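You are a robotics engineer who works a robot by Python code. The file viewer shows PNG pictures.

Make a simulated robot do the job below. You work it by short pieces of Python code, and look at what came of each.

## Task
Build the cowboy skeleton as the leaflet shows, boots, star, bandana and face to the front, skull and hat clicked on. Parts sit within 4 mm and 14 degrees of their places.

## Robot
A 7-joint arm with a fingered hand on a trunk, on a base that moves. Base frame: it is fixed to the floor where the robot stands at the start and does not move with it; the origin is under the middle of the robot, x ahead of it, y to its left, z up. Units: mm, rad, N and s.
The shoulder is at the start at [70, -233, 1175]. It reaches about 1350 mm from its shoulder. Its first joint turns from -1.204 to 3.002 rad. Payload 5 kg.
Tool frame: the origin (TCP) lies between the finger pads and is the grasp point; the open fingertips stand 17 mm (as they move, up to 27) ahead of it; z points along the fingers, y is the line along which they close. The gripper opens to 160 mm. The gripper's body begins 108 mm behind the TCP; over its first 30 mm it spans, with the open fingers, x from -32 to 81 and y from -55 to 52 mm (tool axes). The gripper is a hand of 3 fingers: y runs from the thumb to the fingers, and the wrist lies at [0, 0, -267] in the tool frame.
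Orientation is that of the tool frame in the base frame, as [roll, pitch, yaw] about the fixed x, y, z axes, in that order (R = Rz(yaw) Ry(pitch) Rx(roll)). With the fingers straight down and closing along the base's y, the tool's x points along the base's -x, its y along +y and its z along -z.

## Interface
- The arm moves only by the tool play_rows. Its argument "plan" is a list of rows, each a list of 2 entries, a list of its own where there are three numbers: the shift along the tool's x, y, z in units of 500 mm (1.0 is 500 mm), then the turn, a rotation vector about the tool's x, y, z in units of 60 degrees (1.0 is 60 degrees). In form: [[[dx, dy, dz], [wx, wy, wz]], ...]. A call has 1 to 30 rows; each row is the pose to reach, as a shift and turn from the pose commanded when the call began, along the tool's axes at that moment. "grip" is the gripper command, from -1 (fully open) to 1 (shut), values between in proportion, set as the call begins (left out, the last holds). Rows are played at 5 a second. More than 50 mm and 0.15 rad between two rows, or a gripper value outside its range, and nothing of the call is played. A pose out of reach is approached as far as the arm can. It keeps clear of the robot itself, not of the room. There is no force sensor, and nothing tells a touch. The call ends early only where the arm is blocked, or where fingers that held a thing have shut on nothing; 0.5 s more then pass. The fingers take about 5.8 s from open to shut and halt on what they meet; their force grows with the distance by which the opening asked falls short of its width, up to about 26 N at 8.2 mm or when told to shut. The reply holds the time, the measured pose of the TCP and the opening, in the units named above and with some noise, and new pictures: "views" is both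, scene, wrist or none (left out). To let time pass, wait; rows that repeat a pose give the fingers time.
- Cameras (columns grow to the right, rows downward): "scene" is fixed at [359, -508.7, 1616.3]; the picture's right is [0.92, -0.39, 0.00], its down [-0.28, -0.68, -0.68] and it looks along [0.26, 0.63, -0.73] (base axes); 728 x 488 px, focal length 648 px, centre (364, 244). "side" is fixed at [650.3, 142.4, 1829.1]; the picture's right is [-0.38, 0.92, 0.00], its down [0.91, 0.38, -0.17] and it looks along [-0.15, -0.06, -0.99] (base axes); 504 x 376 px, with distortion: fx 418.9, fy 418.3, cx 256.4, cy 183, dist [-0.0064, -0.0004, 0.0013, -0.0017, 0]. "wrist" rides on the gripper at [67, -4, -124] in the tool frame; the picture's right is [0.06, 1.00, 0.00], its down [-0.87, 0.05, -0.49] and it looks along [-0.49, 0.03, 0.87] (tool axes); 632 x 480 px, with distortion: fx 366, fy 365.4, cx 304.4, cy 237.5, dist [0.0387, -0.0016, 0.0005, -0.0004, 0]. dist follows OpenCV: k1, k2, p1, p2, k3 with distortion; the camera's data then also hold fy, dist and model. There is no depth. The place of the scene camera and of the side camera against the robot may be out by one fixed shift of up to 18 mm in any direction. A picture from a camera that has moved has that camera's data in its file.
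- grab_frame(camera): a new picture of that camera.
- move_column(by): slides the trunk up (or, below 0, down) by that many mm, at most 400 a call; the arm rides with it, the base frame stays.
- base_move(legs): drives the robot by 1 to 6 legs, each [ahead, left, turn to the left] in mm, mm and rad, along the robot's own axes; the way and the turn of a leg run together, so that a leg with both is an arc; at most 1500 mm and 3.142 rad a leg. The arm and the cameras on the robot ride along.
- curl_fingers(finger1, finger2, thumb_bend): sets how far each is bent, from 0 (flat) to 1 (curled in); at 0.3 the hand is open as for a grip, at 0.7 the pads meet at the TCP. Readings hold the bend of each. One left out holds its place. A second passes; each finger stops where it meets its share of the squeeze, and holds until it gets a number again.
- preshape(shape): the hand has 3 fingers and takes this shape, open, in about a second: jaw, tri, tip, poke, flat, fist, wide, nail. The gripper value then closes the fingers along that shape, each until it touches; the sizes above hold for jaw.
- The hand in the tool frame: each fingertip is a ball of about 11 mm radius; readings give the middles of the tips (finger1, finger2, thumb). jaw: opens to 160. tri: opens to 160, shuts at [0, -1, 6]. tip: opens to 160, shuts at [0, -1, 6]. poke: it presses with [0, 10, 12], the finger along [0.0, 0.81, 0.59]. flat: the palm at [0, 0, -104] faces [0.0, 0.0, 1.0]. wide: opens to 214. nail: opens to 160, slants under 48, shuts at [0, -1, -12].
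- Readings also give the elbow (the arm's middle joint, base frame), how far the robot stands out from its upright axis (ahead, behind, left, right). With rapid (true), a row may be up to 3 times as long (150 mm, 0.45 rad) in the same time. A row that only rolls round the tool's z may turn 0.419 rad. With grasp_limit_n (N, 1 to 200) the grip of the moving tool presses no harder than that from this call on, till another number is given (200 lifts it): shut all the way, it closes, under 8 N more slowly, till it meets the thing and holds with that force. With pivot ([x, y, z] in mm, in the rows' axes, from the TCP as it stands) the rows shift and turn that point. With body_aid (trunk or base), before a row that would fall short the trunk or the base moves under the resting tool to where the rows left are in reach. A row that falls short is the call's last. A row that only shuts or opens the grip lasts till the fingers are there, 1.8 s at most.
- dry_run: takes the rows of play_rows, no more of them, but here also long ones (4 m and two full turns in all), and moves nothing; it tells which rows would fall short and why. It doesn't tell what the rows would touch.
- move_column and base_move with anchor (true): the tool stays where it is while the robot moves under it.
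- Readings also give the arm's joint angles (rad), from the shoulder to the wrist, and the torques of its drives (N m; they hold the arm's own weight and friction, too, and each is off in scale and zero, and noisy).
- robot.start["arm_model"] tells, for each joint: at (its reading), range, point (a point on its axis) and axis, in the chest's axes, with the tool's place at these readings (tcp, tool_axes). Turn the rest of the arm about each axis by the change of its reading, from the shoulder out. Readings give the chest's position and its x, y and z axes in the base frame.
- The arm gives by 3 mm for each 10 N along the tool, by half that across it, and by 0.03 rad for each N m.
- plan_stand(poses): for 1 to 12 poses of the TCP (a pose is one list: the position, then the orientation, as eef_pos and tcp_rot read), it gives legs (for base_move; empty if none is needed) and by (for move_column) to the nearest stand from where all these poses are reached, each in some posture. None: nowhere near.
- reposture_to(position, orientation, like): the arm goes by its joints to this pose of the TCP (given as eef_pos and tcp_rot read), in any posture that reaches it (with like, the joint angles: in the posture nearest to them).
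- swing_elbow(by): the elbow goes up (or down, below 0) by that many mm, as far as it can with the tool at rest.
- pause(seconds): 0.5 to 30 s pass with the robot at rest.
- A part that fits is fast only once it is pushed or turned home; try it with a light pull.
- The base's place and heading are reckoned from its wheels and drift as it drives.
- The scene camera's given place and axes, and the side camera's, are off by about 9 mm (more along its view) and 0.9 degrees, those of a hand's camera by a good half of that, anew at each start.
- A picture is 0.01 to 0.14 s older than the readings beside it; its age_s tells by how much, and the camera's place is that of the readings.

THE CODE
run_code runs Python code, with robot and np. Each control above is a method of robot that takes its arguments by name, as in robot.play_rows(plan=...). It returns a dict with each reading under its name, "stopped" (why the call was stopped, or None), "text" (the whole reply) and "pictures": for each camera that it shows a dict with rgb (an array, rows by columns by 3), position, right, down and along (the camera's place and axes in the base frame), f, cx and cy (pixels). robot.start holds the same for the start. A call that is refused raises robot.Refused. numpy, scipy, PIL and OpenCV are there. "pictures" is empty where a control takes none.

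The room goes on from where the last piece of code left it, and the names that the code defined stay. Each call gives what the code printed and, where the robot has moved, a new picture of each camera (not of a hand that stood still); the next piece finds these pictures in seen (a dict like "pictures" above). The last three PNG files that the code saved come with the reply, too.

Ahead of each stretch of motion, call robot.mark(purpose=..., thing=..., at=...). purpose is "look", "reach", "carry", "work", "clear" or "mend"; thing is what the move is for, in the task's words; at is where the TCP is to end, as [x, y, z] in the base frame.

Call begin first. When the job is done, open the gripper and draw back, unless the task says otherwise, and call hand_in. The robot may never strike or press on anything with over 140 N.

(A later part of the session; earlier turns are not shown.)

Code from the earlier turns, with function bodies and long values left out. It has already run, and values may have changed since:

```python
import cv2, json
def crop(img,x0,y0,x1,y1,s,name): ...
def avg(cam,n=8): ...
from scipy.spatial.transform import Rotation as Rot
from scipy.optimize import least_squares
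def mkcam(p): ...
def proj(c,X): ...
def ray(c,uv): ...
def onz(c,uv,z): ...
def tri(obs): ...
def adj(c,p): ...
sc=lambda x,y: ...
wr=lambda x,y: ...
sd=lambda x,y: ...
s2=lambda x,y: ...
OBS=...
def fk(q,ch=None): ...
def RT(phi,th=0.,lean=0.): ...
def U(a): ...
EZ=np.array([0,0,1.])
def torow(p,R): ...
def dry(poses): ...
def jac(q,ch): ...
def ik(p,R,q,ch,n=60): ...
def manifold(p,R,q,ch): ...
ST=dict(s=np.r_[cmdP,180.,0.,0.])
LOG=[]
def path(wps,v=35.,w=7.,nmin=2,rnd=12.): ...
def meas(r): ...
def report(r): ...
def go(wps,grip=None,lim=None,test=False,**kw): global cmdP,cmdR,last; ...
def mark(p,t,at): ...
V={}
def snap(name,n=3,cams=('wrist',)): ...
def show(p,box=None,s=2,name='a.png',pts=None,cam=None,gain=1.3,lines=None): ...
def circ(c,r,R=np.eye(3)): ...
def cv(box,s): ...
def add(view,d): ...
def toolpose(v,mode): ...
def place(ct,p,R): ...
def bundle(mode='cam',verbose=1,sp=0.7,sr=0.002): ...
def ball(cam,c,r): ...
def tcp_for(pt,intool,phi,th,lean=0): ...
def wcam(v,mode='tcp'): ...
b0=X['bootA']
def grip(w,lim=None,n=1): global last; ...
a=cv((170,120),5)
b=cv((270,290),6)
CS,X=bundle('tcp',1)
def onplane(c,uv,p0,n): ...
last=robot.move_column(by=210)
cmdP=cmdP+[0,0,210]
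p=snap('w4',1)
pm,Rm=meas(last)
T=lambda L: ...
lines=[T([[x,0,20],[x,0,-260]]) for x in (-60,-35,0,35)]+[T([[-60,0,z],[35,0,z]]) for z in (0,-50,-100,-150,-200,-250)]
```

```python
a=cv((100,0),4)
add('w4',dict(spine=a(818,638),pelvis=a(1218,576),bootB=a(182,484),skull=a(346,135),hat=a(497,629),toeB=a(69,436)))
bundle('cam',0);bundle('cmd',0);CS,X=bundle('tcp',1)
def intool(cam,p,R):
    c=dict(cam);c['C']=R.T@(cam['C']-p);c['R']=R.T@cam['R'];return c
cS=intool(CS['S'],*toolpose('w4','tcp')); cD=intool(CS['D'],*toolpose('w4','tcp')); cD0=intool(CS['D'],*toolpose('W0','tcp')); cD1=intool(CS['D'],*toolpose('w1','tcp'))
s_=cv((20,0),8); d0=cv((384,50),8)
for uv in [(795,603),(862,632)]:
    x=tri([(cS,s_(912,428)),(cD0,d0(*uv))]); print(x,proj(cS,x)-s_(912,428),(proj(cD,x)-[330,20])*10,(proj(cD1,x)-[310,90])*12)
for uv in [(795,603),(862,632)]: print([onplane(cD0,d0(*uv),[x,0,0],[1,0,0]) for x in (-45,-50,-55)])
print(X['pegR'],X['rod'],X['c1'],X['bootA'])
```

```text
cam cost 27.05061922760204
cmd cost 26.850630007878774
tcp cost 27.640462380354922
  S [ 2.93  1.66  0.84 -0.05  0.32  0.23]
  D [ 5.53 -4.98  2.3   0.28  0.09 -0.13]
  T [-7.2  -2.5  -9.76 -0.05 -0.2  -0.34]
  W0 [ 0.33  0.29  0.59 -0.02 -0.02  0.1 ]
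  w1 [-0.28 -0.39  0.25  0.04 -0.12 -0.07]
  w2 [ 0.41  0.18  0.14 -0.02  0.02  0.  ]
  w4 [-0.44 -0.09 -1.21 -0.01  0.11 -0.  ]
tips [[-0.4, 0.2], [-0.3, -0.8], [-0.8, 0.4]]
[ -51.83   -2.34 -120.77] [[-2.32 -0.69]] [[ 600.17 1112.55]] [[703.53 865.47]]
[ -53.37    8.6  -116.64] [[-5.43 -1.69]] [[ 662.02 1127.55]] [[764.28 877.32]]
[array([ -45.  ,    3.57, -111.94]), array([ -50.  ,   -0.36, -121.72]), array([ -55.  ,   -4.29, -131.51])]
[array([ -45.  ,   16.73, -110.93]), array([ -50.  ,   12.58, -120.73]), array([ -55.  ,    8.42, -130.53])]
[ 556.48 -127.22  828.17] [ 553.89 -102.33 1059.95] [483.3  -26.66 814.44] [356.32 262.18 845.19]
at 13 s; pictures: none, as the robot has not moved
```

```python
def handmodel(w):
    h=w/2; S=[]
    def cap(a,b,r):
        a=np.array(a,float);b=np.array(b,float)
        for t in np.linspace(0,1,max(2,int(np.linalg.norm(b-a)/5))): S.append(np.r_[a+(b-a)*t,r])
    for x in (15,-15):
        k2=[x,28+h*.88,-13];k1=[x,46.6+h*.55,-50]
        cap([x,11+h,6],k2,11);cap(k2,k1,13.5);cap(k1,[x,38,-110],15)
    k2=[0,-22.5-h*.88,-16];k1=[0,-49.5-h*.55,-52]
    cap([0,-12-h,5],k2,12);cap(k2,k1,15);cap(k1,[0,-38,-110],18)
    cap([0,-25,-135],[0,25,-135],35);cap([0,0,-150],[0,0,-220],36);cap([0,0,-260],[0,0,-270],55)
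    for x in (-24,24): cap([x,-40,-114],[x,40,-114],9)
    cap([35,-8,-135],[72,-10,-140],18);cap([-45,5,-127],[-45,5,-145],7.5)
    return np.array(S)
def segd(P,a,b):
    a=np.array(a,float);b=np.array(b,float);t=np.clip((P-a)@(b-a)/max((b-a)@(b-a),1e-9),0,1);return np.linalg.norm(P-a-np.outer(t,b-a),axis=1)
def obstacles():
    r=X['rod']; return {'rod':([r[0],r[1],915],r,4.7),'post':([r[0],r[1],814],[r[0],r[1],912],6.5),**OB}
OB={}
def clear(wps,w,held=None,skip=(),**kw):
    Q=path(wps,**kw); Q=np.vstack([ST['s'],Q]); Q=np.vstack([Q[i]+(Q[i+1]-Q[i])*t for i in range(len(Q)-1) for t in (.25,.5,.75,1)])
    H=handmodel(w)
    if held is not None:H=np.vstack([H,held])
    out={}
    for i,q in enumerate(Q):
        P=q[:3]+H[:,:3]@RT(*q[3:]).T
        ds={n:(segd(P,a,b)-r-H[:,3]) for n,(a,b,r) in obstacles().items() if n not in skip}
        ds['wall']=(np.array([571,540,0])-P)@U(98.6)-H[:,3]
        nl=-U(8.6)*np.cos(np.radians(30.5))+EZ*np.sin(np.radians(30.5)); ds['leaflet']=(P-[660,100,799])@nl-H[:,3]+1e3*((P-[660,100,799])@U(98.6)>H[:,3])
        for n,d in ds.items():
            if n not in out or d.min()<out[n][0]: out[n]=(round(d.min(),1),round(i/len(Q),2),H[d.argmin(),:3].round().tolist())
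    print({n:v for n,v in out.items() if v[0]<40})
a=cv((170,120),5)
c2=CS['w2']; R2=c2['R']@CS['T']['R'].T; p2=c2['C']-R2@CS['T']['C']
top=onz(c2,a(812,619),X['bootA'][2]); bot=X['bootA']-[0,0,45]+(top-X['bootA'])*0.6
topT=R2.T@(top-p2); botT=R2.T@(bot-p2); print(topT,botT)
h=tcp_for(X['pegR']+[0,0,30],botT,295,14); print(h)
wps=[[420,0,975,245,12],[450,-150,930,278,14],[545,-180,908,295,14],h]
clear(wps,11,v=36,rnd=20); go(wps,test=True,v=36,rnd=20)
```

```text
[-3.    4.35 -0.06] [ 6.22  3.78 43.99]
[ 561.85 -129.79  902.36  295.     14.      0.  ]
{'rod': (np.float64(5.8), 0.99, [-45.0, 5.0, -127.0]), 'post': (np.float64(6.7), 0.99, [-15.0, 16.0, 6.0])}
20 rows
every row is in reach
fingertips at the last pose, as now bent (base frame): [[552.0, -149.0, 895.0], [539.0, -123.0, 901.0], [576.0, -122.0, 899.0]]
at 13 s; pictures: scene, wrist, side
```

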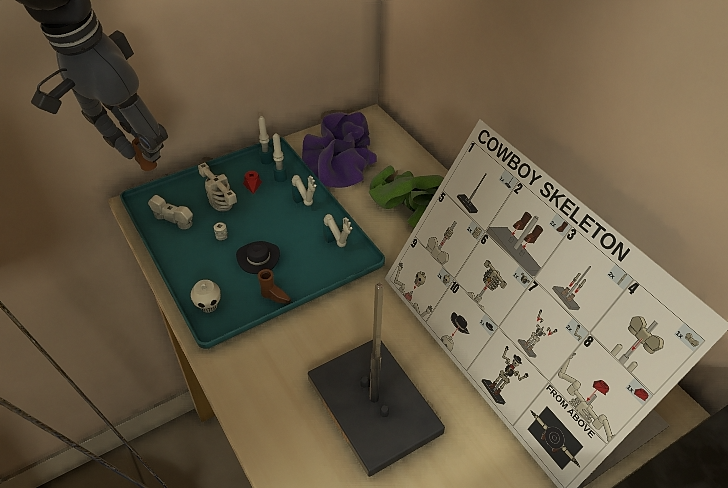

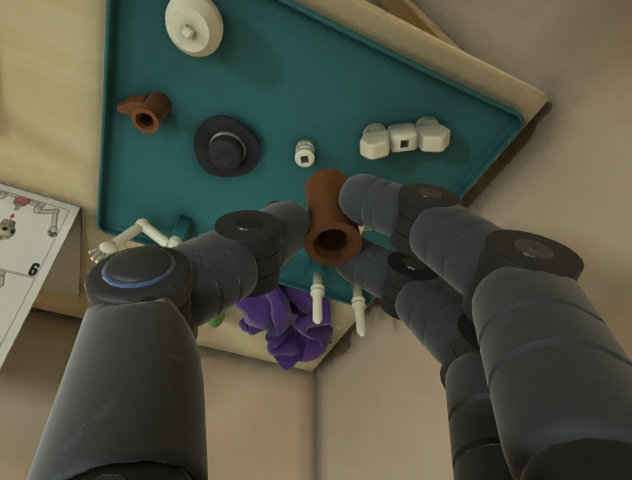

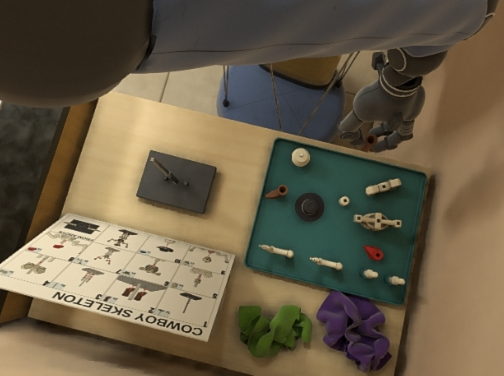

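```python
h=tcp_for(X['pegR']+[0,0,35]+3*U(280),botT,294,13)
wps=[[420,0,975,245,12],[450,-150,930,278,13],[545,-180,910,294,13],h]
go(wps,v=32,rnd=20)
p=snap('w5',2,cams=('wrist','scene','side'))
print(toolpose('w5','cam')[0],toolpose('w5','tcp')[0])
show(p,None,2.5,cam=wcam('w5'),pts=list(X.values()),gain=1.8)
```

```text
t 18.0 stop None p [ 562.3 -132.3  909.4] dP [ 0.29 -0.17  1.96] dR [-0.17 -0.3  -0.11] w 11.1
  tips [[14.9, 15.8, 6.7], [-15.4, 17.1, 6.9], [0.6, -16.2, 4.8]] q [1.663, 0.698, -2.15, 2.133, -0.904, -0.082, -0.651] elb [521.8, -566.8, 1467.9] tq [38.94, -3.14, 15.66, 2.41, 0.82, 0.27, 0.17]
[ 562.4  -131.64  911.01] [ 562.3 -132.3  909.4]
at 18 s; pictures: scene, wrist, side, a.png
```

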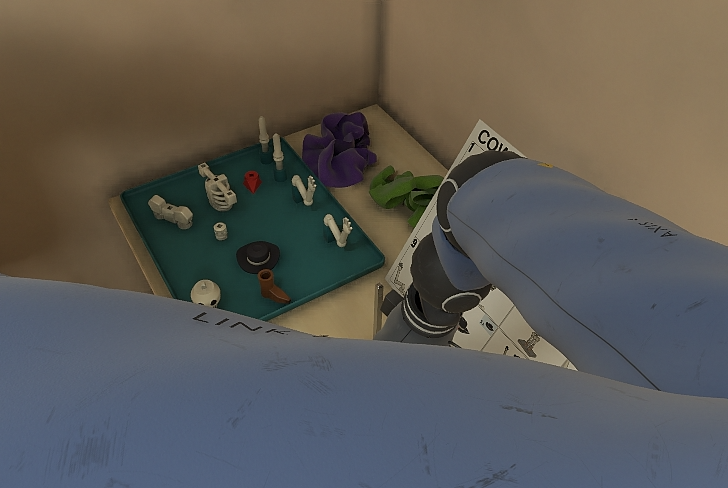

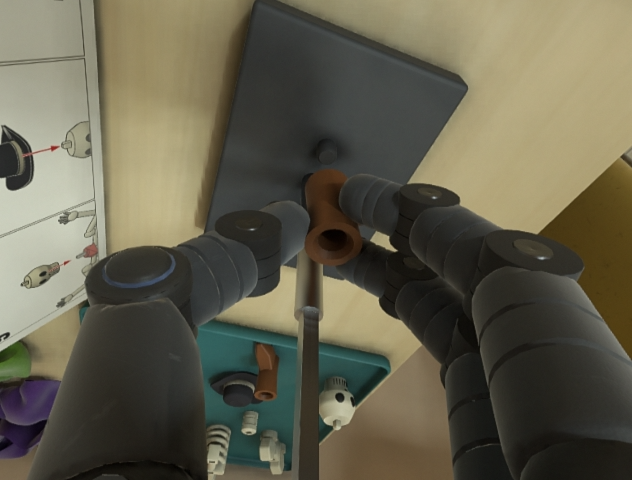

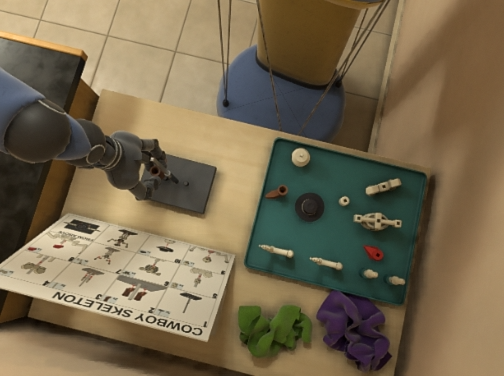

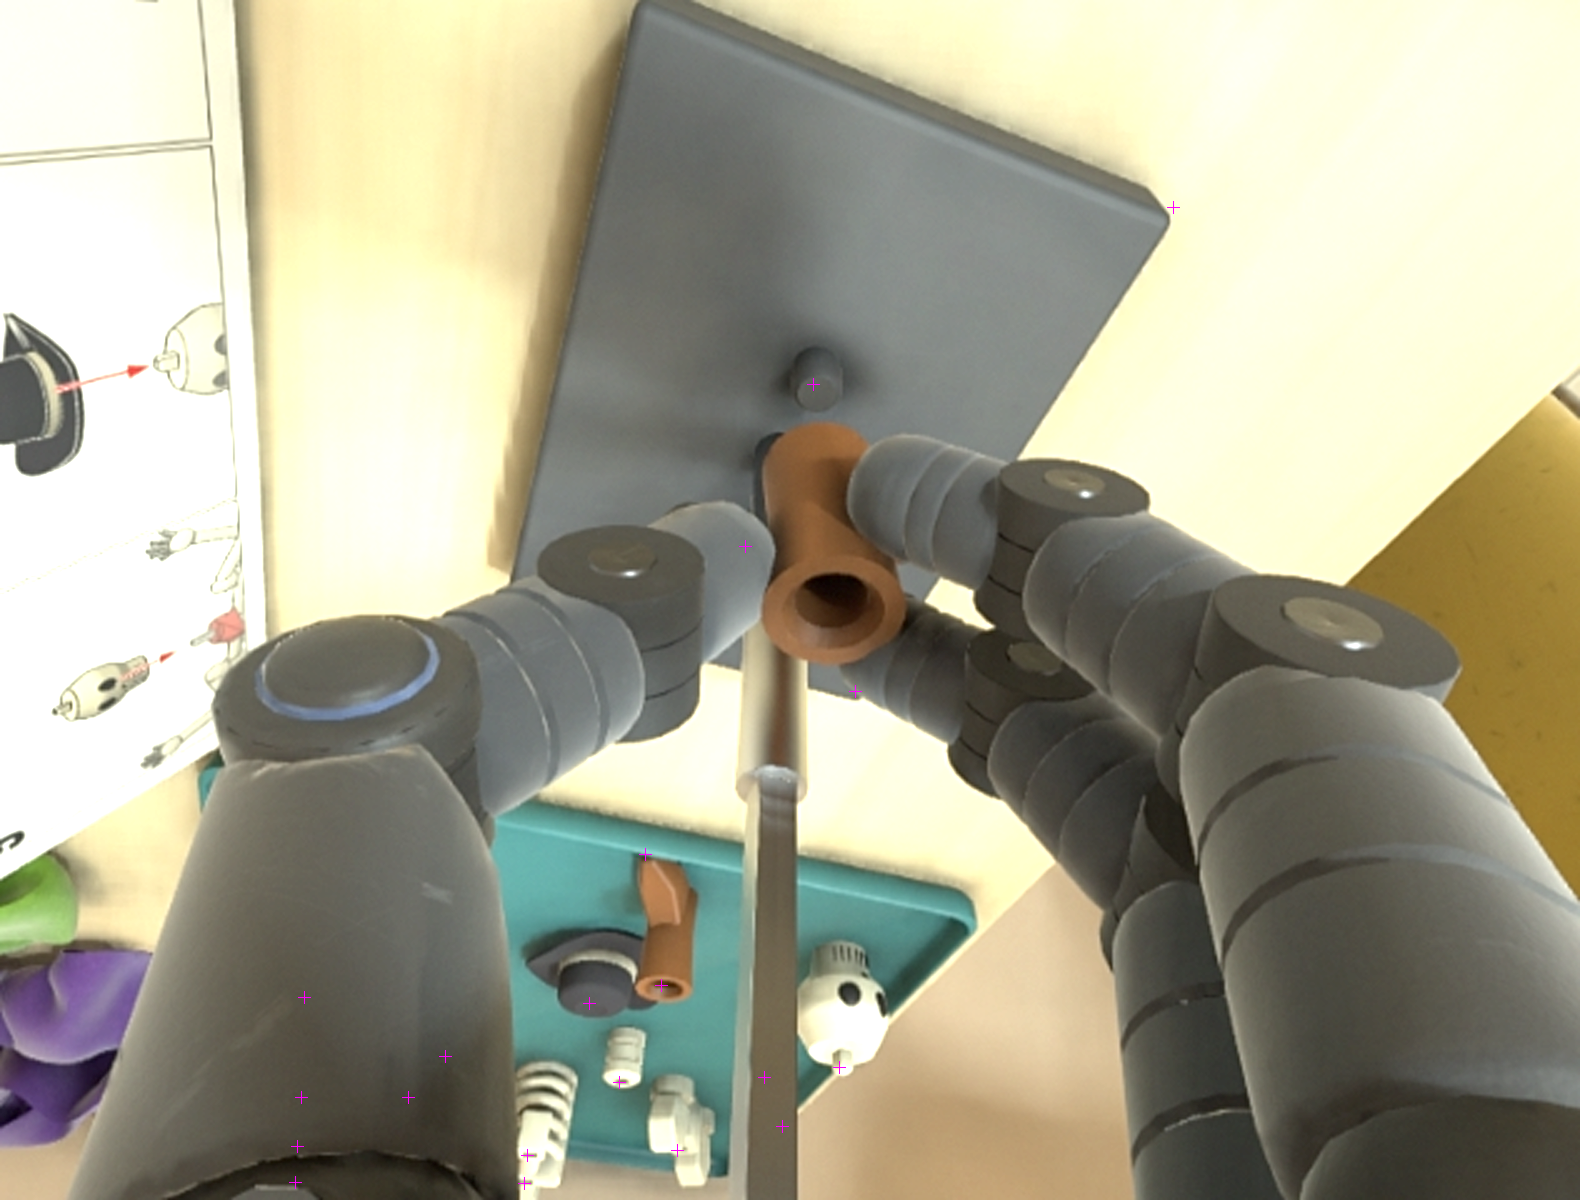

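```python
show(p,(240,0,480,280),5,'a.png',gain=2.0)
show(p,(190,290,380,480),7,'b.png',gain=1.3)
show(V['w5_D'],(120,130,230,225),12,'c.png',gain=2)
```

```text
at 18 s; pictures: a.png, b.png, c.png
```

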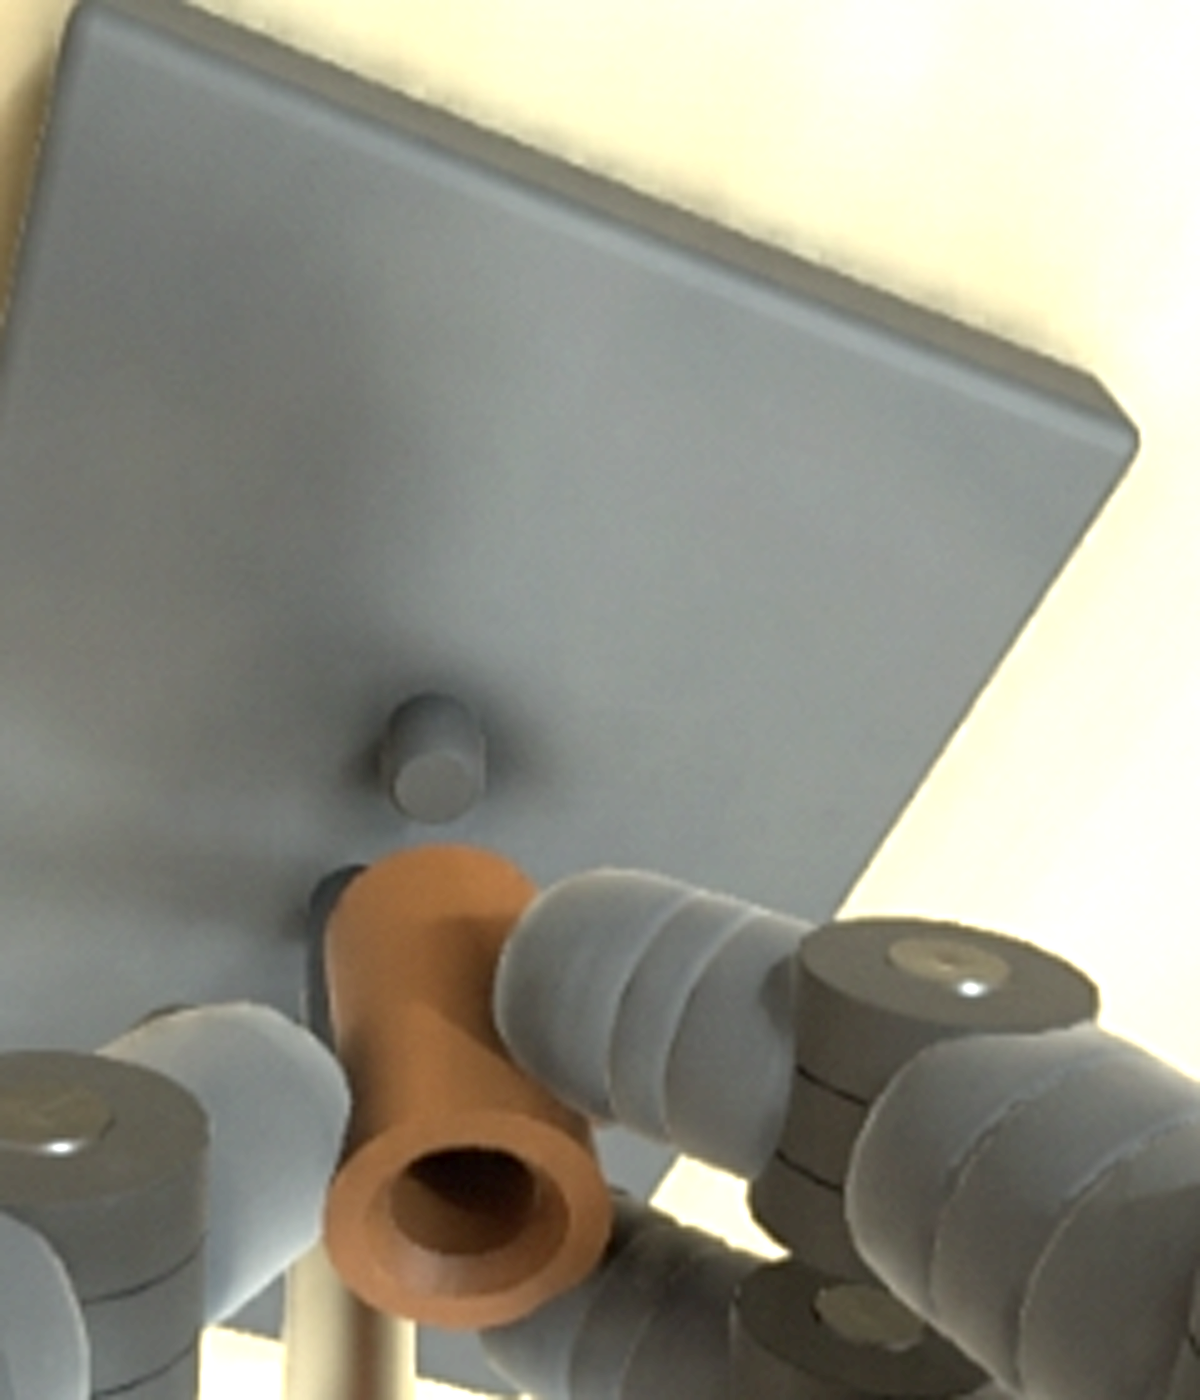

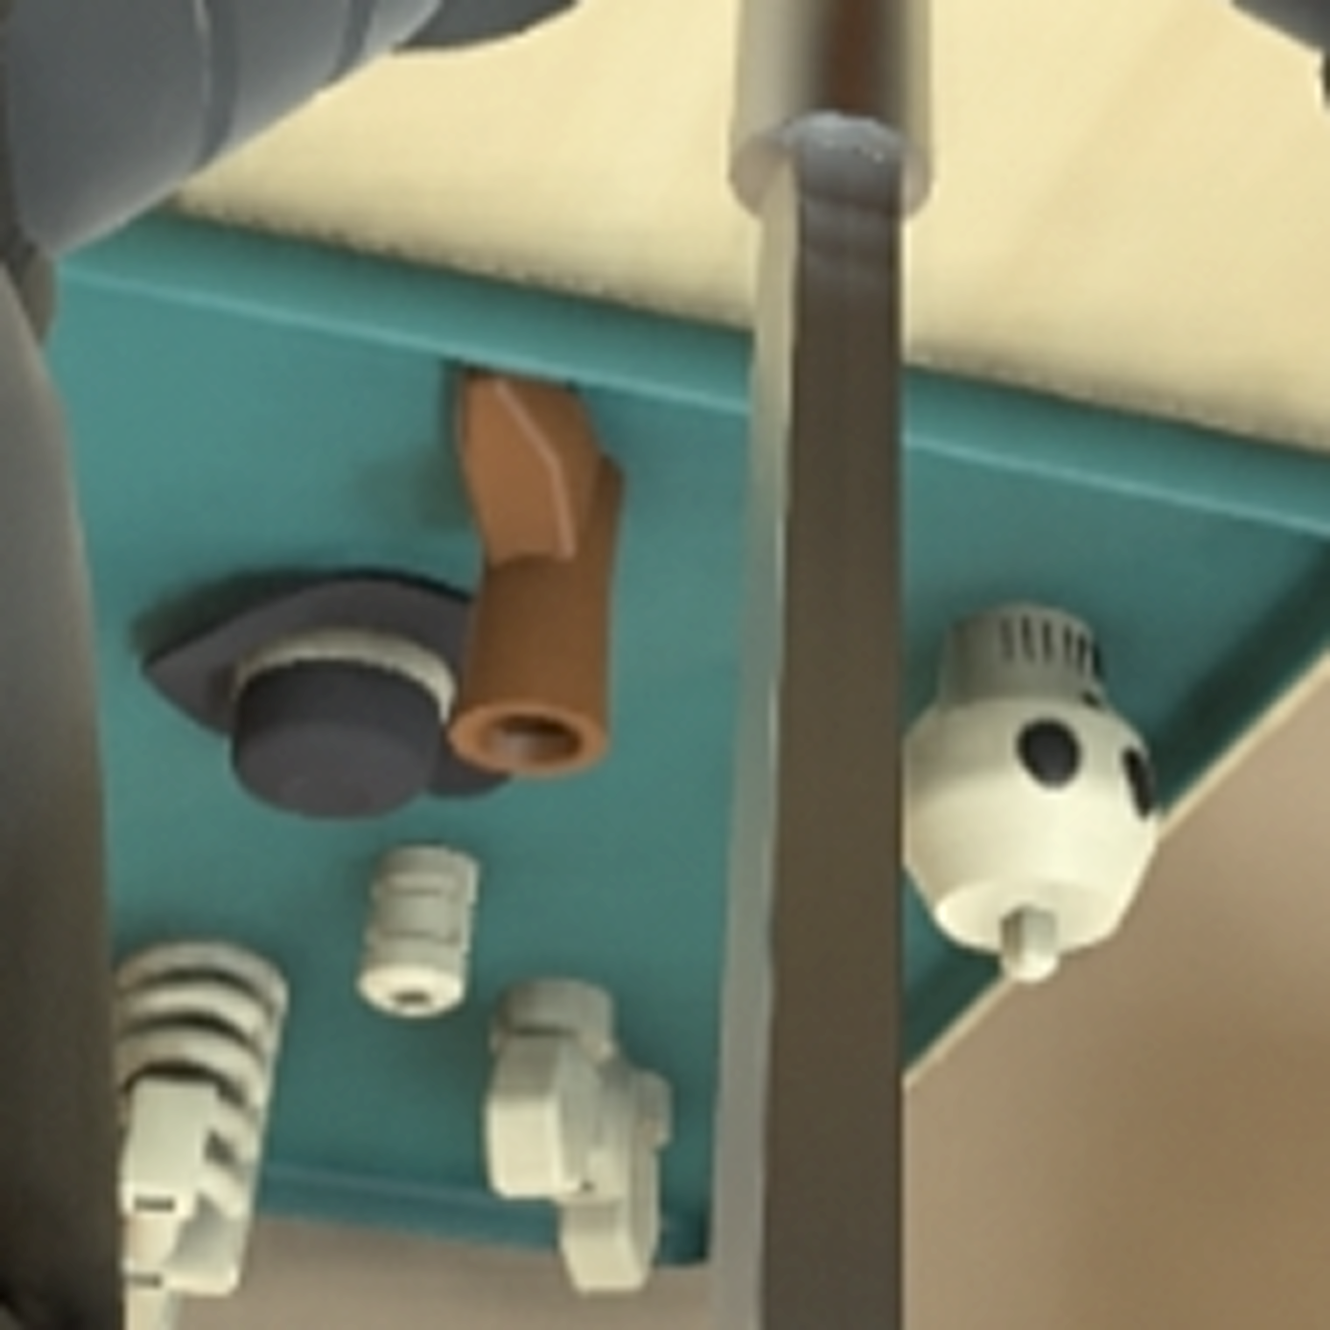

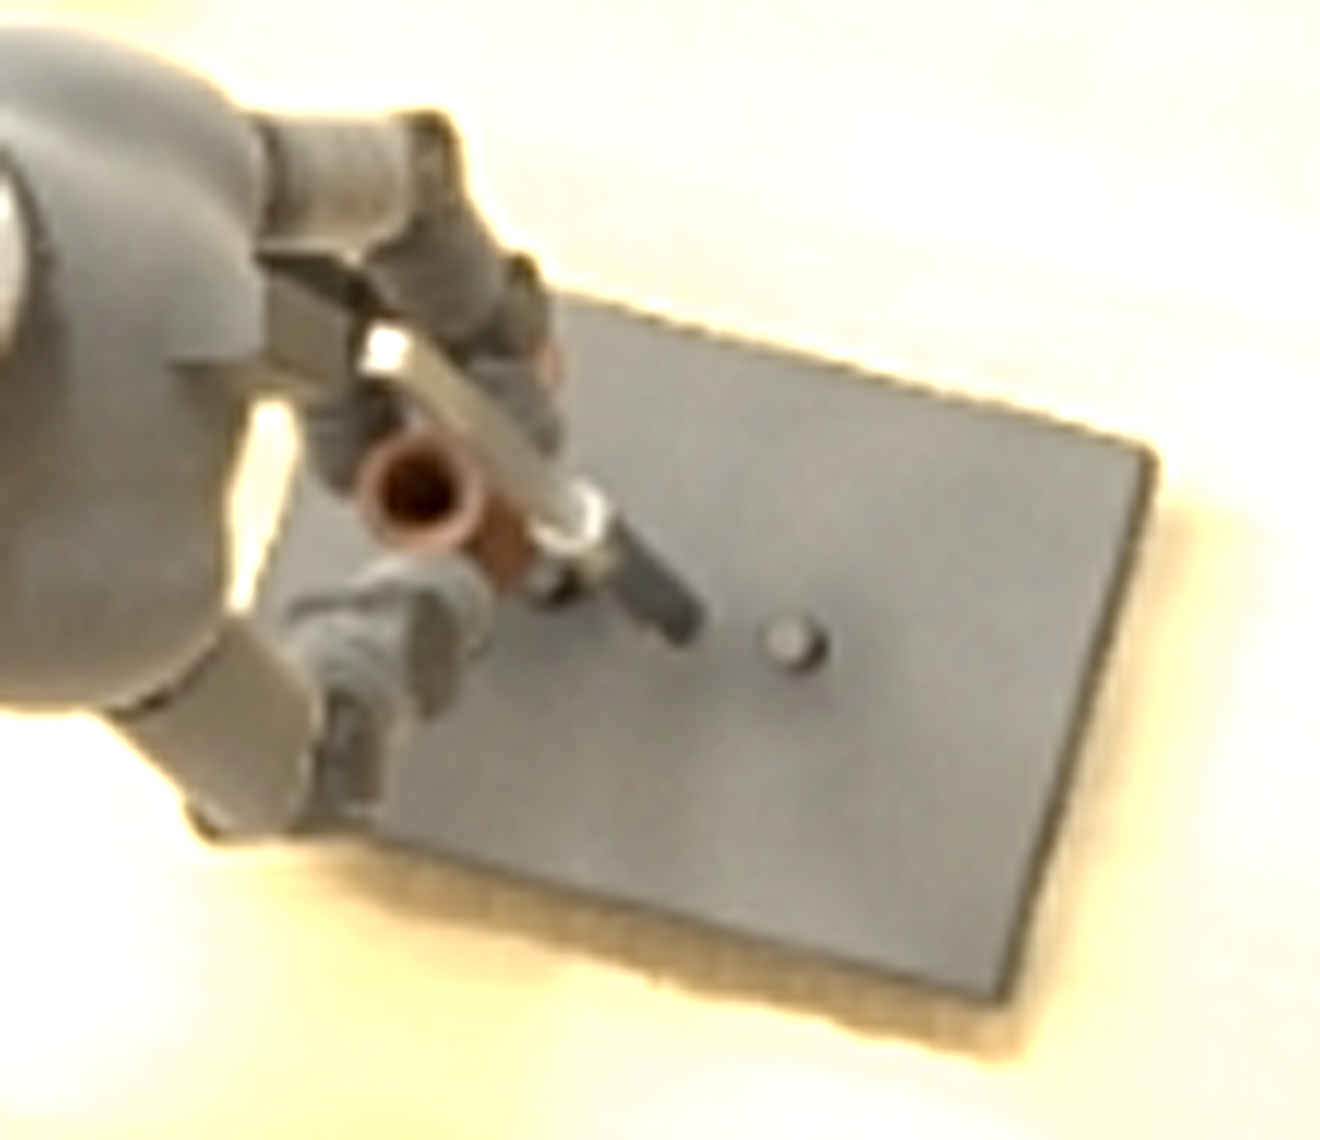

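```python
a=cv((240,0),5);b=cv((190,290),7);d_=cv((120,130),12)
add('w5',dict(pegR=a(432,786),c3=a(74,14),c4=a(1139,438),heldA=a(468,1219),step=b(831,172),bootB=b(529,737),spine=b(410,997),skull=b(1030,972),ribm=b(154,1203),ribc=b(140,1279),hat=b(328,782)))
add('D',dict(heldA=d_(423,492),step=d_(570,520),rod=d_(385,349),pegL=d_(790,642),c1=d_(1150,452)));add('S',dict(step=s2(517,518)))
bundle('cam',0);bundle('cmd',0);CS,X=bundle('tcp',2)
def vpose(v):
    c=CS[v];R=c['R']@CS['T']['R'].T;return c['C']-R@CS['T']['C'],R
a=cv((170,120),5); p2,R2=vpose('w2')
top=onz(CS['w2'],a(812,619),X['bootA'][2]); bot=X['bootA']-[0,0,45]+(top-X['bootA'])*0.6
topT=R2.T@(top-p2); botT=R2.T@(bot-p2); print(topT,botT)
p5,R5=vpose('w5'); print(R5.T@(X['heldA']-p5), p5+R5@botT)
ax=(topT-botT)/np.linalg.norm(topT-botT); 
def basis(v):
    a=np.cross(v,[0.3,0.5,0.8]);a/=np.linalg.norm(a);return np.stack([a,np.cross(v,a),v],1)
show(V['w5'],(270,120,400,280),8,cam=CS['T'],lines=[circ(topT,11.9,basis(ax)),circ(botT,11,basis(ax))],gain=2)
show(V['w2'],(270,120,400,280),8,'b.png',cam=CS['w2'],lines=[circ(X['bootA'],11.9),circ(X['bootA']-45*EZ,11)],gain=2)
```

```text
cam cost 31.6308978256348
cmd cost 31.454638170570306
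tcp cost 32.95460305718554
  S [-1.16 -3.7   1.63 -0.27  0.49  0.04]
  D [ 5.33 -7.59  4.27  0.17  0.12 -0.14]
  T [ -6.93  -2.49 -10.51  -0.04  -0.32  -0.45]
  W0 [ 0.29  0.37  0.42 -0.01 -0.01  0.09]
  w1 [-0.27 -0.54  0.45  0.   -0.1  -0.04]
  w2 [ 0.56  0.04  0.21 -0.02  0.02  0.01]
  w4 [-0.62  0.17 -1.38  0.02  0.12  0.01]
  w5 [ 0.07 -0.08 -0.06  0.05 -0.01 -0.05]
tips [[-0.7, 0.6], [-0.6, -0.7], [-0.4, 0.3]]
pelvis [371.11 367.94 831.85] [('S', [0.0, -0.1]), ('W0', [0.2, 0.1]), ('D', [0.0, -0.2]), ('w4', [-0.1, -0.1])]
ribc [459.37 377.11 859.22] [('S', [0.1, 0.1]), ('W0', [0.2, 0.1]), ('D', [0.1, 0.1]), ('w1', [0.2, 0.1]), ('w2', [-0.3, 0.0]), ('w5', [0.5, -0.0])]
ribp [447.14 420.95 859.22] [('S', [-0.0, -0.3]), ('W0', [-0.0, 0.4]), ('D', [-0.1, -0.2]), ('w1', [-0.2, -0.1]), ('w2', [0.2, -0.1])]
ribm [471.56 332.57 859.25] [('S', [-0.2, -0.2]), ('W0', [0.2, 0.1]), ('D', [-0.2, -0.0]), ('w1', [-0.1, -0.0]), ('w2', [0.0, -0.1]), ('w5', [-0.0, 0.1])]
spine [439.38 293.87 829.44] [('S', [-0.1, 0.1]), ('W0', [0.3, 0.1]), ('D', [-0.0, 0.1]), ('w1', [-0.1, -0.2]), ('w2', [0.0, 0.0]), ('w4', [-0.1, -0.1]), ('w5', [-0.1, 0.3])]
band [529.13 414.2  816.07] [('S', [0.1, -0.2]), ('W0', [-0.0, -0.2]), ('D', [-0.1, 0.0])]
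bandtip [520.53 376.79 803.77] [('S', [0.2, -0.5]), ('W0', [-0.0, -0.4]), ('D', [-0.2, 0.0])]
bootA [355.84 261.58 846.13] [('S', [0.0, 0.6]), ('W0', [0.3, -0.3]), ('D', [0.1, -0.2]), ('w1', [-0.0, 0.0]), ('w2', [-0.1, 0.2])]
bootB [475.86 145.96 845.43] [('S', [-0.1, 1.0]), ('D', [0.0, 0.2]), ('w1', [-0.2, 0.2]), ('w4', [0.5, -0.1]), ('w5', [-0.0, 0.0])]
skull [382.91 155.71 857.27] [('S', [-0.2, -0.5]), ('W0', [-1.1, 0.9]), ('D', [0.4, -0.6]), ('w1', [0.1, -0.3]), ('w4', [0.1, 0.1]), ('w5', [-0.4, -0.3])]
leg1 [571.2  459.16 902.63] [('S', [-0.2, -0.1]), ('W0', [-0.1, -0.1]), ('D', [0.0, 0.2])]
leg2 [580.37 400.71 902.23] [('S', [-0.2, 0.1]), ('W0', [-0.0, 0.0]), ('D', [-0.1, 0.2])]
arm1 [590.05 331.21 851.75] [('S', [0.3, -0.1]), ('W0', [-0.1, -0.1]), ('D', [0.3, -0.2])]
arm2 [607.87 217.26 851.52] [('S', [0.1, -0.1]), ('W0', [-0.1, -0.1]), ('D', [0.2, 0.1])]
hat [483.74 222.11 825.05] [('S', [0.0, -0.2]), ('W0', [0.5, 0.5]), ('D', [-0.0, -0.2]), ('w4', [-0.2, -0.7]), ('w5', [-0.1, 0.1])]
rod [ 552.38 -101.02 1063.42] [('S', [0.1, -0.0]), ('D', [0.1, -0.1])]
c1 [483.08 -26.54 817.31] [('S', [0.1, 0.0]), ('D', [0.1, -0.1])]
c3 [ 622.17 -175.76  818.6 ] [('S', [-0.0, -0.3]), ('D', [0.0, 0.4]), ('w5', [0.1, -0.1])]
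c4 [ 505.71 -192.41  817.63] [('S', [0.1, -0.1]), ('D', [0.3, 0.1]), ('w5', [0.1, -0.0])]
pegL [548.69 -75.08 831.35] [('S', [0.1, 0.0]), ('D', [0.1, -0.1])]
pegR [ 555.81 -126.52  830.48] [('S', [-0.1, 0.4]), ('D', [-0.2, 0.0]), ('w5', [-0.1, 0.1])]
knee2 [580.57 400.63 853.  ] [('w1', [0.2, 0.3]), ('S', [0.2, 0.9])]
knee1 [571.4  459.38 853.99] [('w1', [0.0, 0.0]), ('S', [0.0, 0.1])]
toeA [346.19 302.42 806.56] [('w1', [0.0, 0.1]), ('W0', [-0.2, -0.5]), ('D', [-0.2, 0.5])]
toeB [501.97 112.14 808.97] [('D', [-0.3, -0.0]), ('S', [-0.3, 0.2]), ('w4', [0.0, 0.2])]
heldA [ 557.   -132.12  910.52] [('w5', [0.0, 0.0]), ('D', [-0.0, 0.1])]
step [ 552.3  -101.5   925.07] [('w5', [-0.0, -0.1]), ('D', [-0.2, -0.2]), ('S', [-0.1, -0.3])]
[-2.4   4.26 -1.07] [ 6.82  3.68 42.98]
[-2.61  4.81 -0.64] [ 558.02 -131.19  865.9 ]
at 18 s; pictures: a.png, b.png
```

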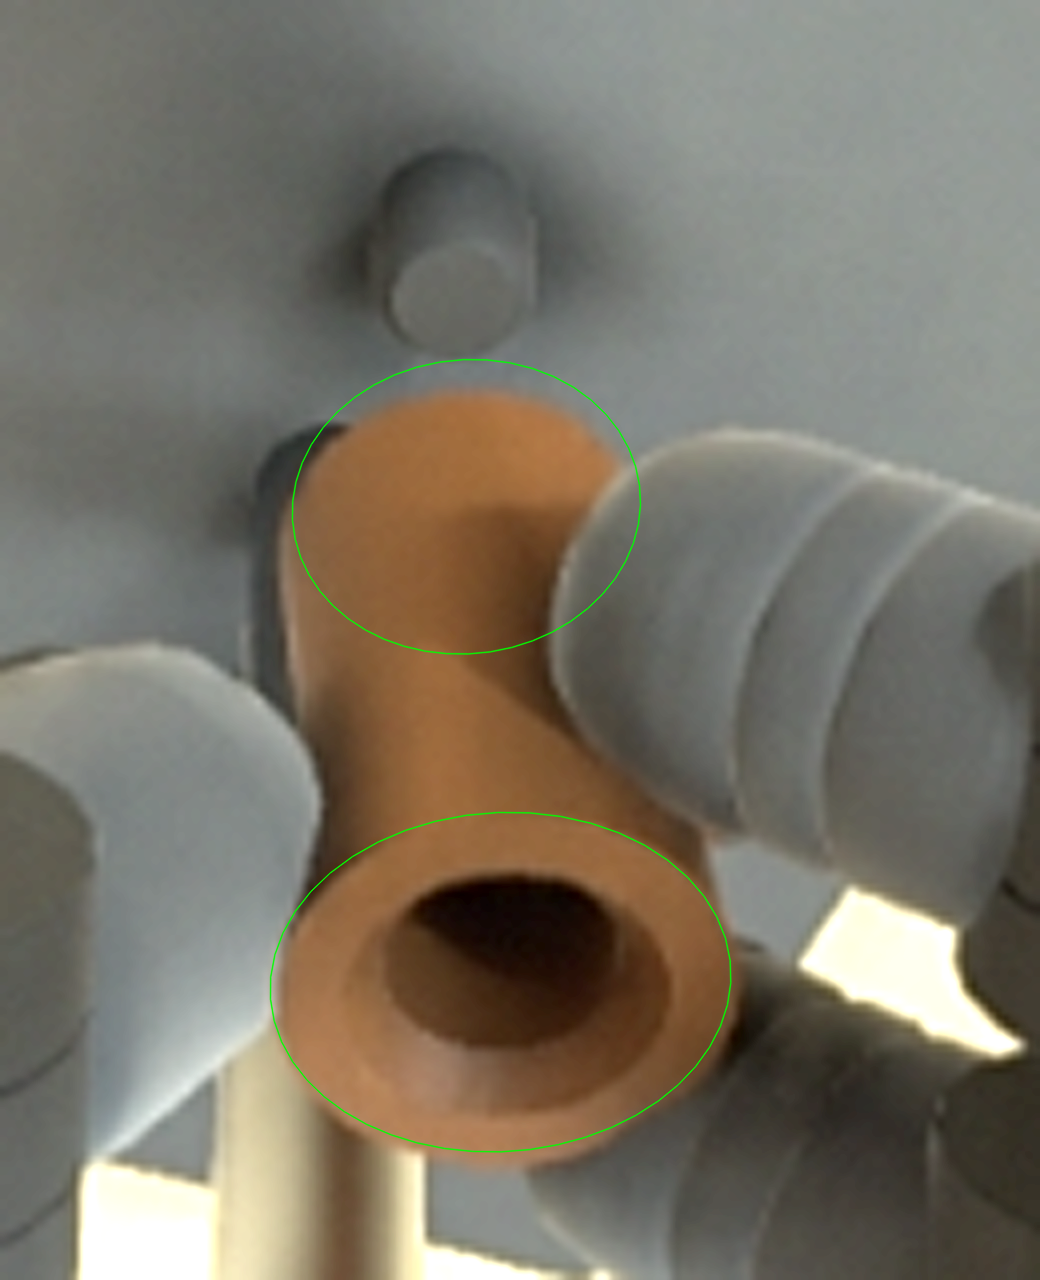

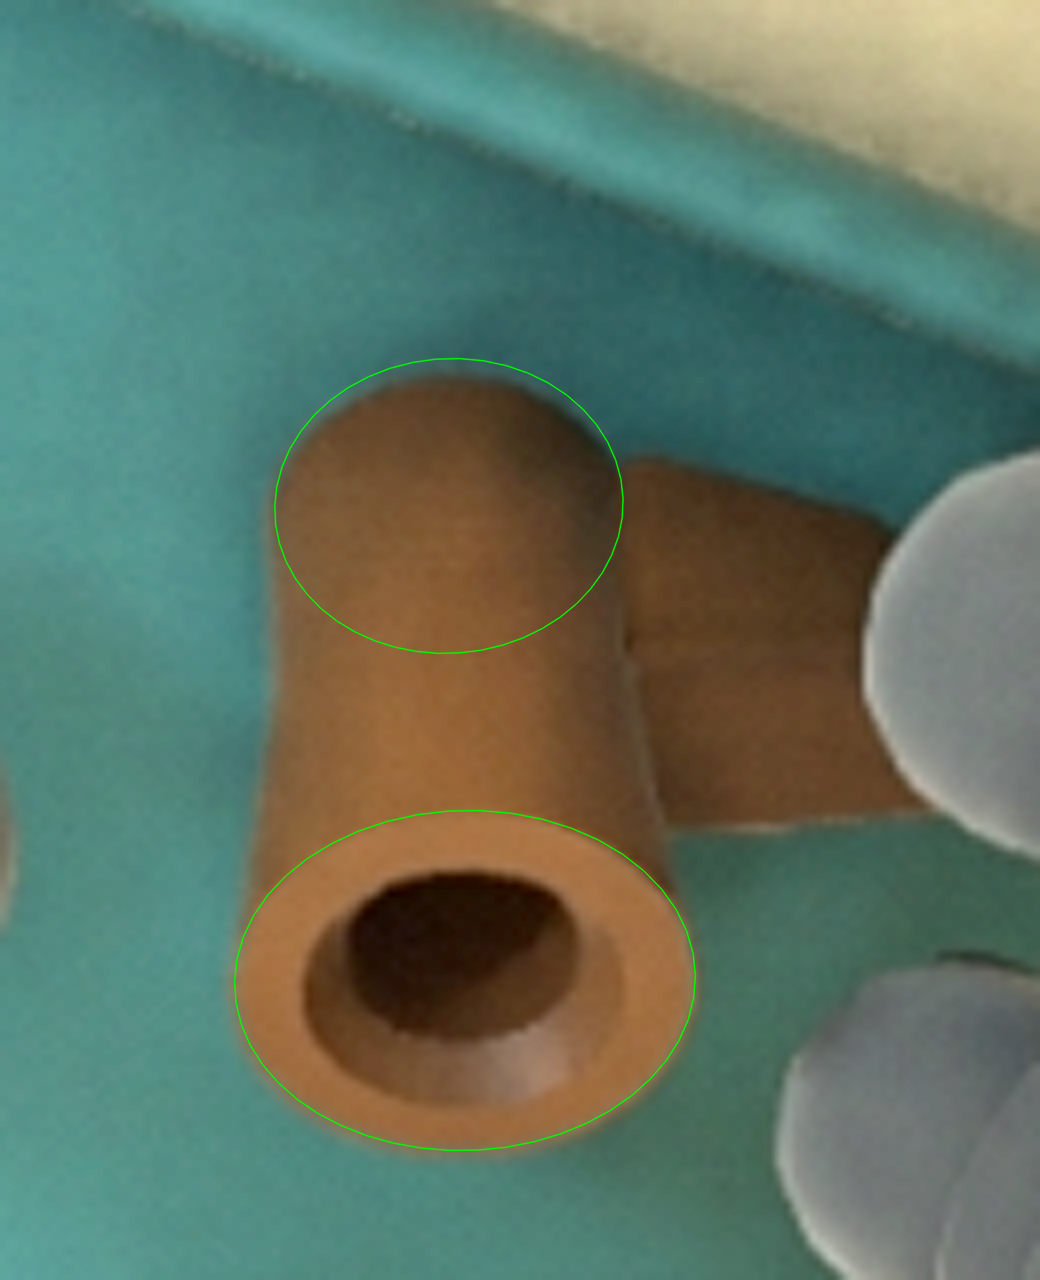

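```python
def rays(c,uv):
    K=np.array([[c['fx'],0,c['cx']],[0,c['fy'],c['cy']],[0,0,1]])
    n=cv2.undistortPoints(np.array(uv,float).reshape(-1,1,2),K,c['d'])[:,0]
    return np.c_[n,np.ones(len(n))]@c['R'].T
def match(ref,new,cn,x,hw=9,sr=9,normal=EZ):
    cr=CS[ref]; uv=proj(cn,x)[0]; H,W=V[new]['rgb'].shape[:2]
    if not(hw<uv[0]<W-hw and hw<uv[1]<H-hw) or (x-cn['C'])@cn['R'][:,2]<20:return None,0
    k=3; g=np.arange(-hw*k,hw*k+1)/k; G=np.stack(np.meshgrid(g,g),-1).reshape(-1,2)+uv
    r=rays(cn,G); Pp=cn['C']+r*(((x-cn['C'])@normal)/(r@normal))[:,None]
    m=(proj(cr,Pp)-0.5).astype(np.float32).reshape(len(g),len(g),2)
    tpl=cv2.remap(V[ref]['rgb'],m[...,0],m[...,1],cv2.INTER_CUBIC,borderMode=cv2.BORDER_REPLICATE)
    g2=np.arange(-(hw+sr)*k,(hw+sr)*k+1)/k; m=(np.stack(np.meshgrid(g2,g2),-1)+uv-0.5).astype(np.float32)
    im=cv2.remap(V[new]['rgb'],m[...,0],m[...,1],cv2.INTER_CUBIC,borderMode=cv2.BORDER_REPLICATE)
    s=cv2.matchTemplate(im,tpl,cv2.TM_CCOEFF_NORMED); j,i=np.unravel_index(s.argmax(),s.shape)
    return uv+np.array([i,j])/k-sr,s.max()
def pnp(v,pts,uvs,sp=1.0,sr=0.002):
    p,R=toolpose(v,'tcp'); f=lambda e:place(CS['T'],p+e[:3],Rot.from_rotvec(e[3:]).as_matrix()@R)
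    sig=np.r_[[sp]*3,[sr]*3]
    s=least_squares(lambda e:np.r_[e/sig,(proj(f(e),np.array(pts))-np.array(uvs)).ravel()/0.4],np.zeros(6),x_scale=sig,loss='soft_l1',f_scale=2)
    CS[v]=f(s.x); print('pnp',s.x*[1,1,1,57.3,57.3,57.3],(proj(CS[v],np.array(pts))-np.array(uvs)).round(1).tolist())
def locate(new,refs,thr=0.88,keep=True):
    cn=wcam(new);pts=[];uvs=[];info=[]
    for ref,names in refs.items():
        for n in names:
            uv,s=match(ref,new,cn,X[n]); info.append((n,round(float(s),2)))
            if s>thr:
                pts.append(X[n]);uvs.append(uv)
                if keep and n in OBS:OBS[n][new]=tuple(uv)
    print(info)
    if pts:pnp(new,pts,uvs)
    else:CS[new]=cn
botT=np.array([5.3,3.4,40.8])
def goal(v,ptT,target,dang=(0,0,0)):
    p,R=vpose(v); s=V[v]['state']; s2=s.copy(); s2[3:]+=dang
    dR=RT(*s2[3:])@RT(*s[3:]).T
    s2[:3]+=np.array(target)-(p+dR@R@ptT); return s2
g=goal('w5',botT,X['pegR']+[0,0,2.5]); print(g)
go([g+[0,0,10,0,0,0],g],v=12)
p=snap('w6',1)
locate('w6',{'w5':['c3','c4','step','bootB','hat','spine']})
p6,R6=vpose('w6'); print(p6+R6@botT-X['pegR'])
show(p,(270,120,400,280),8,cam=CS['w6'],lines=[circ(X['pegR'],5),circ(X['pegR']+2.5*EZ,11)],gain=2)
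```

```text
[ 559.97 -128.48  872.05  294.     13.      0.  ]
t 19.7 stop None p [ 560.4 -128.6  873.9] dP [ 0.43 -0.12  1.85] dR [-0.17 -0.3  -0.11] w 11.1
  tips [[14.9, 15.8, 6.7], [-15.4, 17.1, 6.9], [0.6, -16.2, 4.8]] q [1.604, 0.682, -2.159, 2.096, -0.878, -0.12, -0.681] elb [526.6, -563.8, 1438.1] tq [40.1, -1.8, 15.73, 4.8, 0.86, 0.1, 0.1]
[('c3', 0.0), ('c4', 1.0), ('step', 0.63), ('bootB', 0.92), ('hat', 0.98), ('spine', 0.98)]
pnp [-0.12 -0.24  0.07  0.01  0.01  0.02] [[0.0, -0.0], [-0.3, -0.1], [0.7, 0.2], [-0.3, -0.1]]
[-0.06 -0.14  2.51]
at 20 s; pictures: scene, wrist, side, a.png
```

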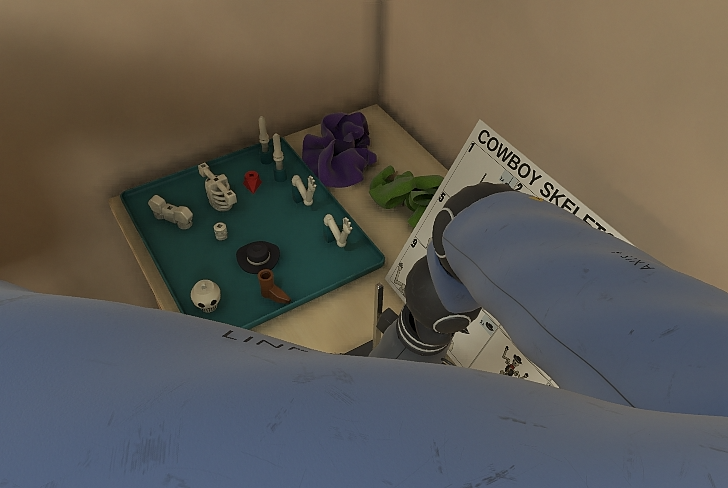

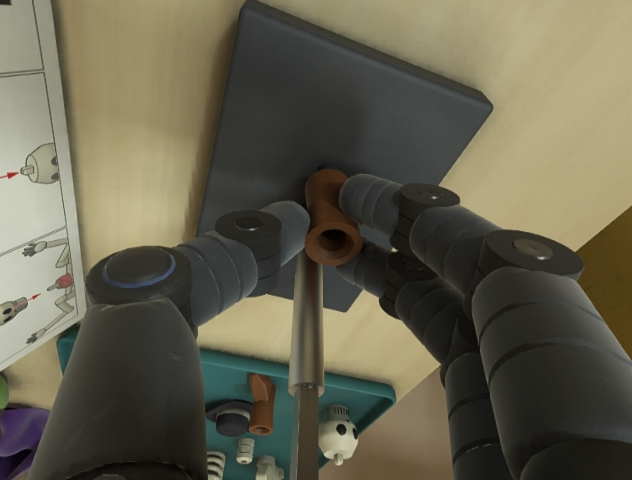

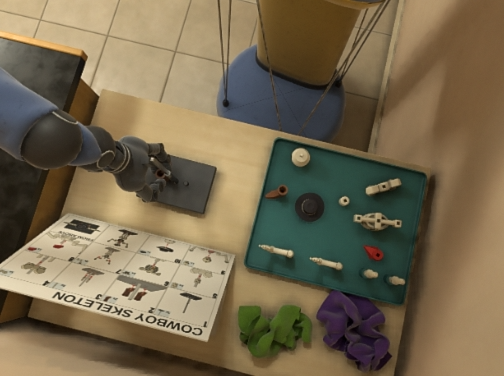

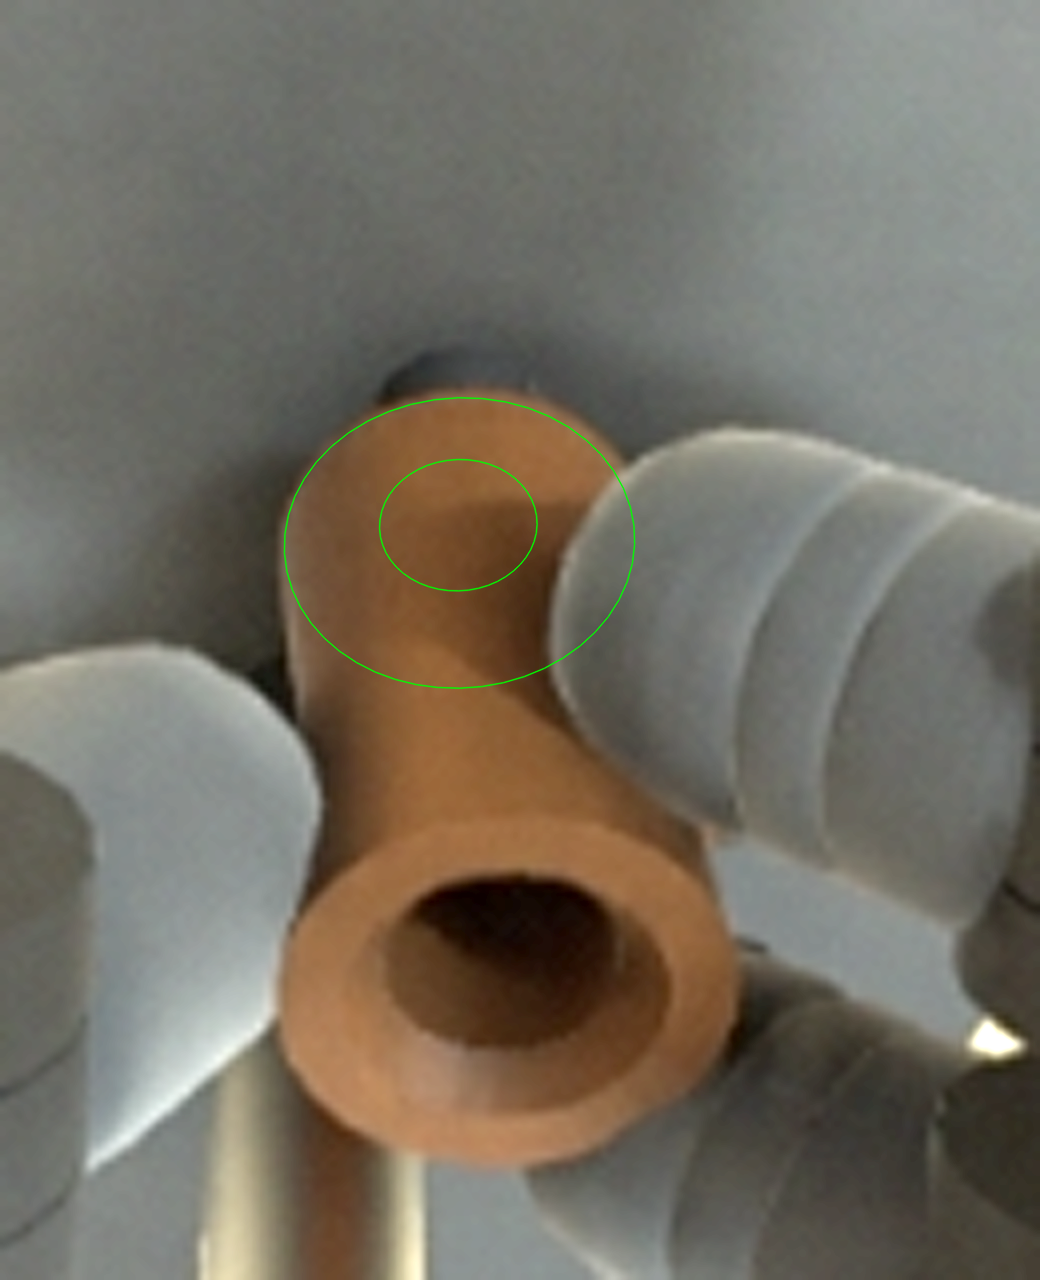

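```python
def rel(dx=0,dy=0,dz=0,dphi=0,dth=0,dl=0): return ST['s']+[dx,dy,dz,dphi,dth,dl]
def shift(v1,v2,uv,hw=14,sr=14):
    k=4; f=lambda v,h:cv2.remap(V[v]['rgb'],*(np.float32(m) for m in np.meshgrid(np.arange(-h*k,h*k+1)/k+uv[0]-.5,np.arange(-h*k,h*k+1)/k+uv[1]-.5)),cv2.INTER_CUBIC,borderMode=cv2.BORDER_REPLICATE)
    s=cv2.matchTemplate(f(v2,hw+sr),f(v1,hw),cv2.TM_CCOEFF_NORMED); j,i=np.unravel_index(s.argmax(),s.shape); return np.array([i,j])/k-sr,round(float(s.max()),2)
go([rel(0,0.3,-15)],v=5)
p=snap('w7',1,cams=('wrist','side'))
locate('w7',{'w6':['c4','step','bootB','hat','spine']})
p7,R7=vpose('w7'); print(p7+R7@botT-X['pegR'], shift('w6','w7',(333,244)))
show(p,(270,120,400,280),8,cam=CS['w7'],lines=[circ(X['pegR']+30*EZ,11.9),circ(X['pegR']-12.5*EZ,11)],gain=2)
show(V['w7_D'],(120,130,230,225),12,'c.png',gain=2,cam=CS['D'],lines=[[X['pegR']-9*EZ,X['pegR']-9*EZ+42*U(187.8)]])
```

```text
t 21.1 stop None p [ 559.  -127.2  861. ] dP [-0.97  0.98  3.95] dR [-0.13 -0.4  -0.13] w 11.5
  tips [[15.4, 15.2, 6.9], [-15.1, 15.3, 6.1], [0.6, -16.2, 4.8]] q [1.595, 0.672, -2.175, 2.082, -0.857, -0.129, -0.689] elb [527.6, -560.7, 1433.9] tq [37.32, -1.91, 12.86, 4.11, 0.1, 0.17, 0.17]
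[('c4', 1.0), ('step', 0.84), ('bootB', 0.85), ('hat', 0.98), ('spine', 0.0)]
pnp [ 1.01 -1.39 -0.88  0.01 -0.02  0.05] [[-0.0, -0.1], [0.0, 0.0]]
[ -0.23   0.14 -11.35] (array([-1.75,  1.5 ]), 0.99)
at 21 s; pictures: scene, wrist, side, a.png, c.png
```

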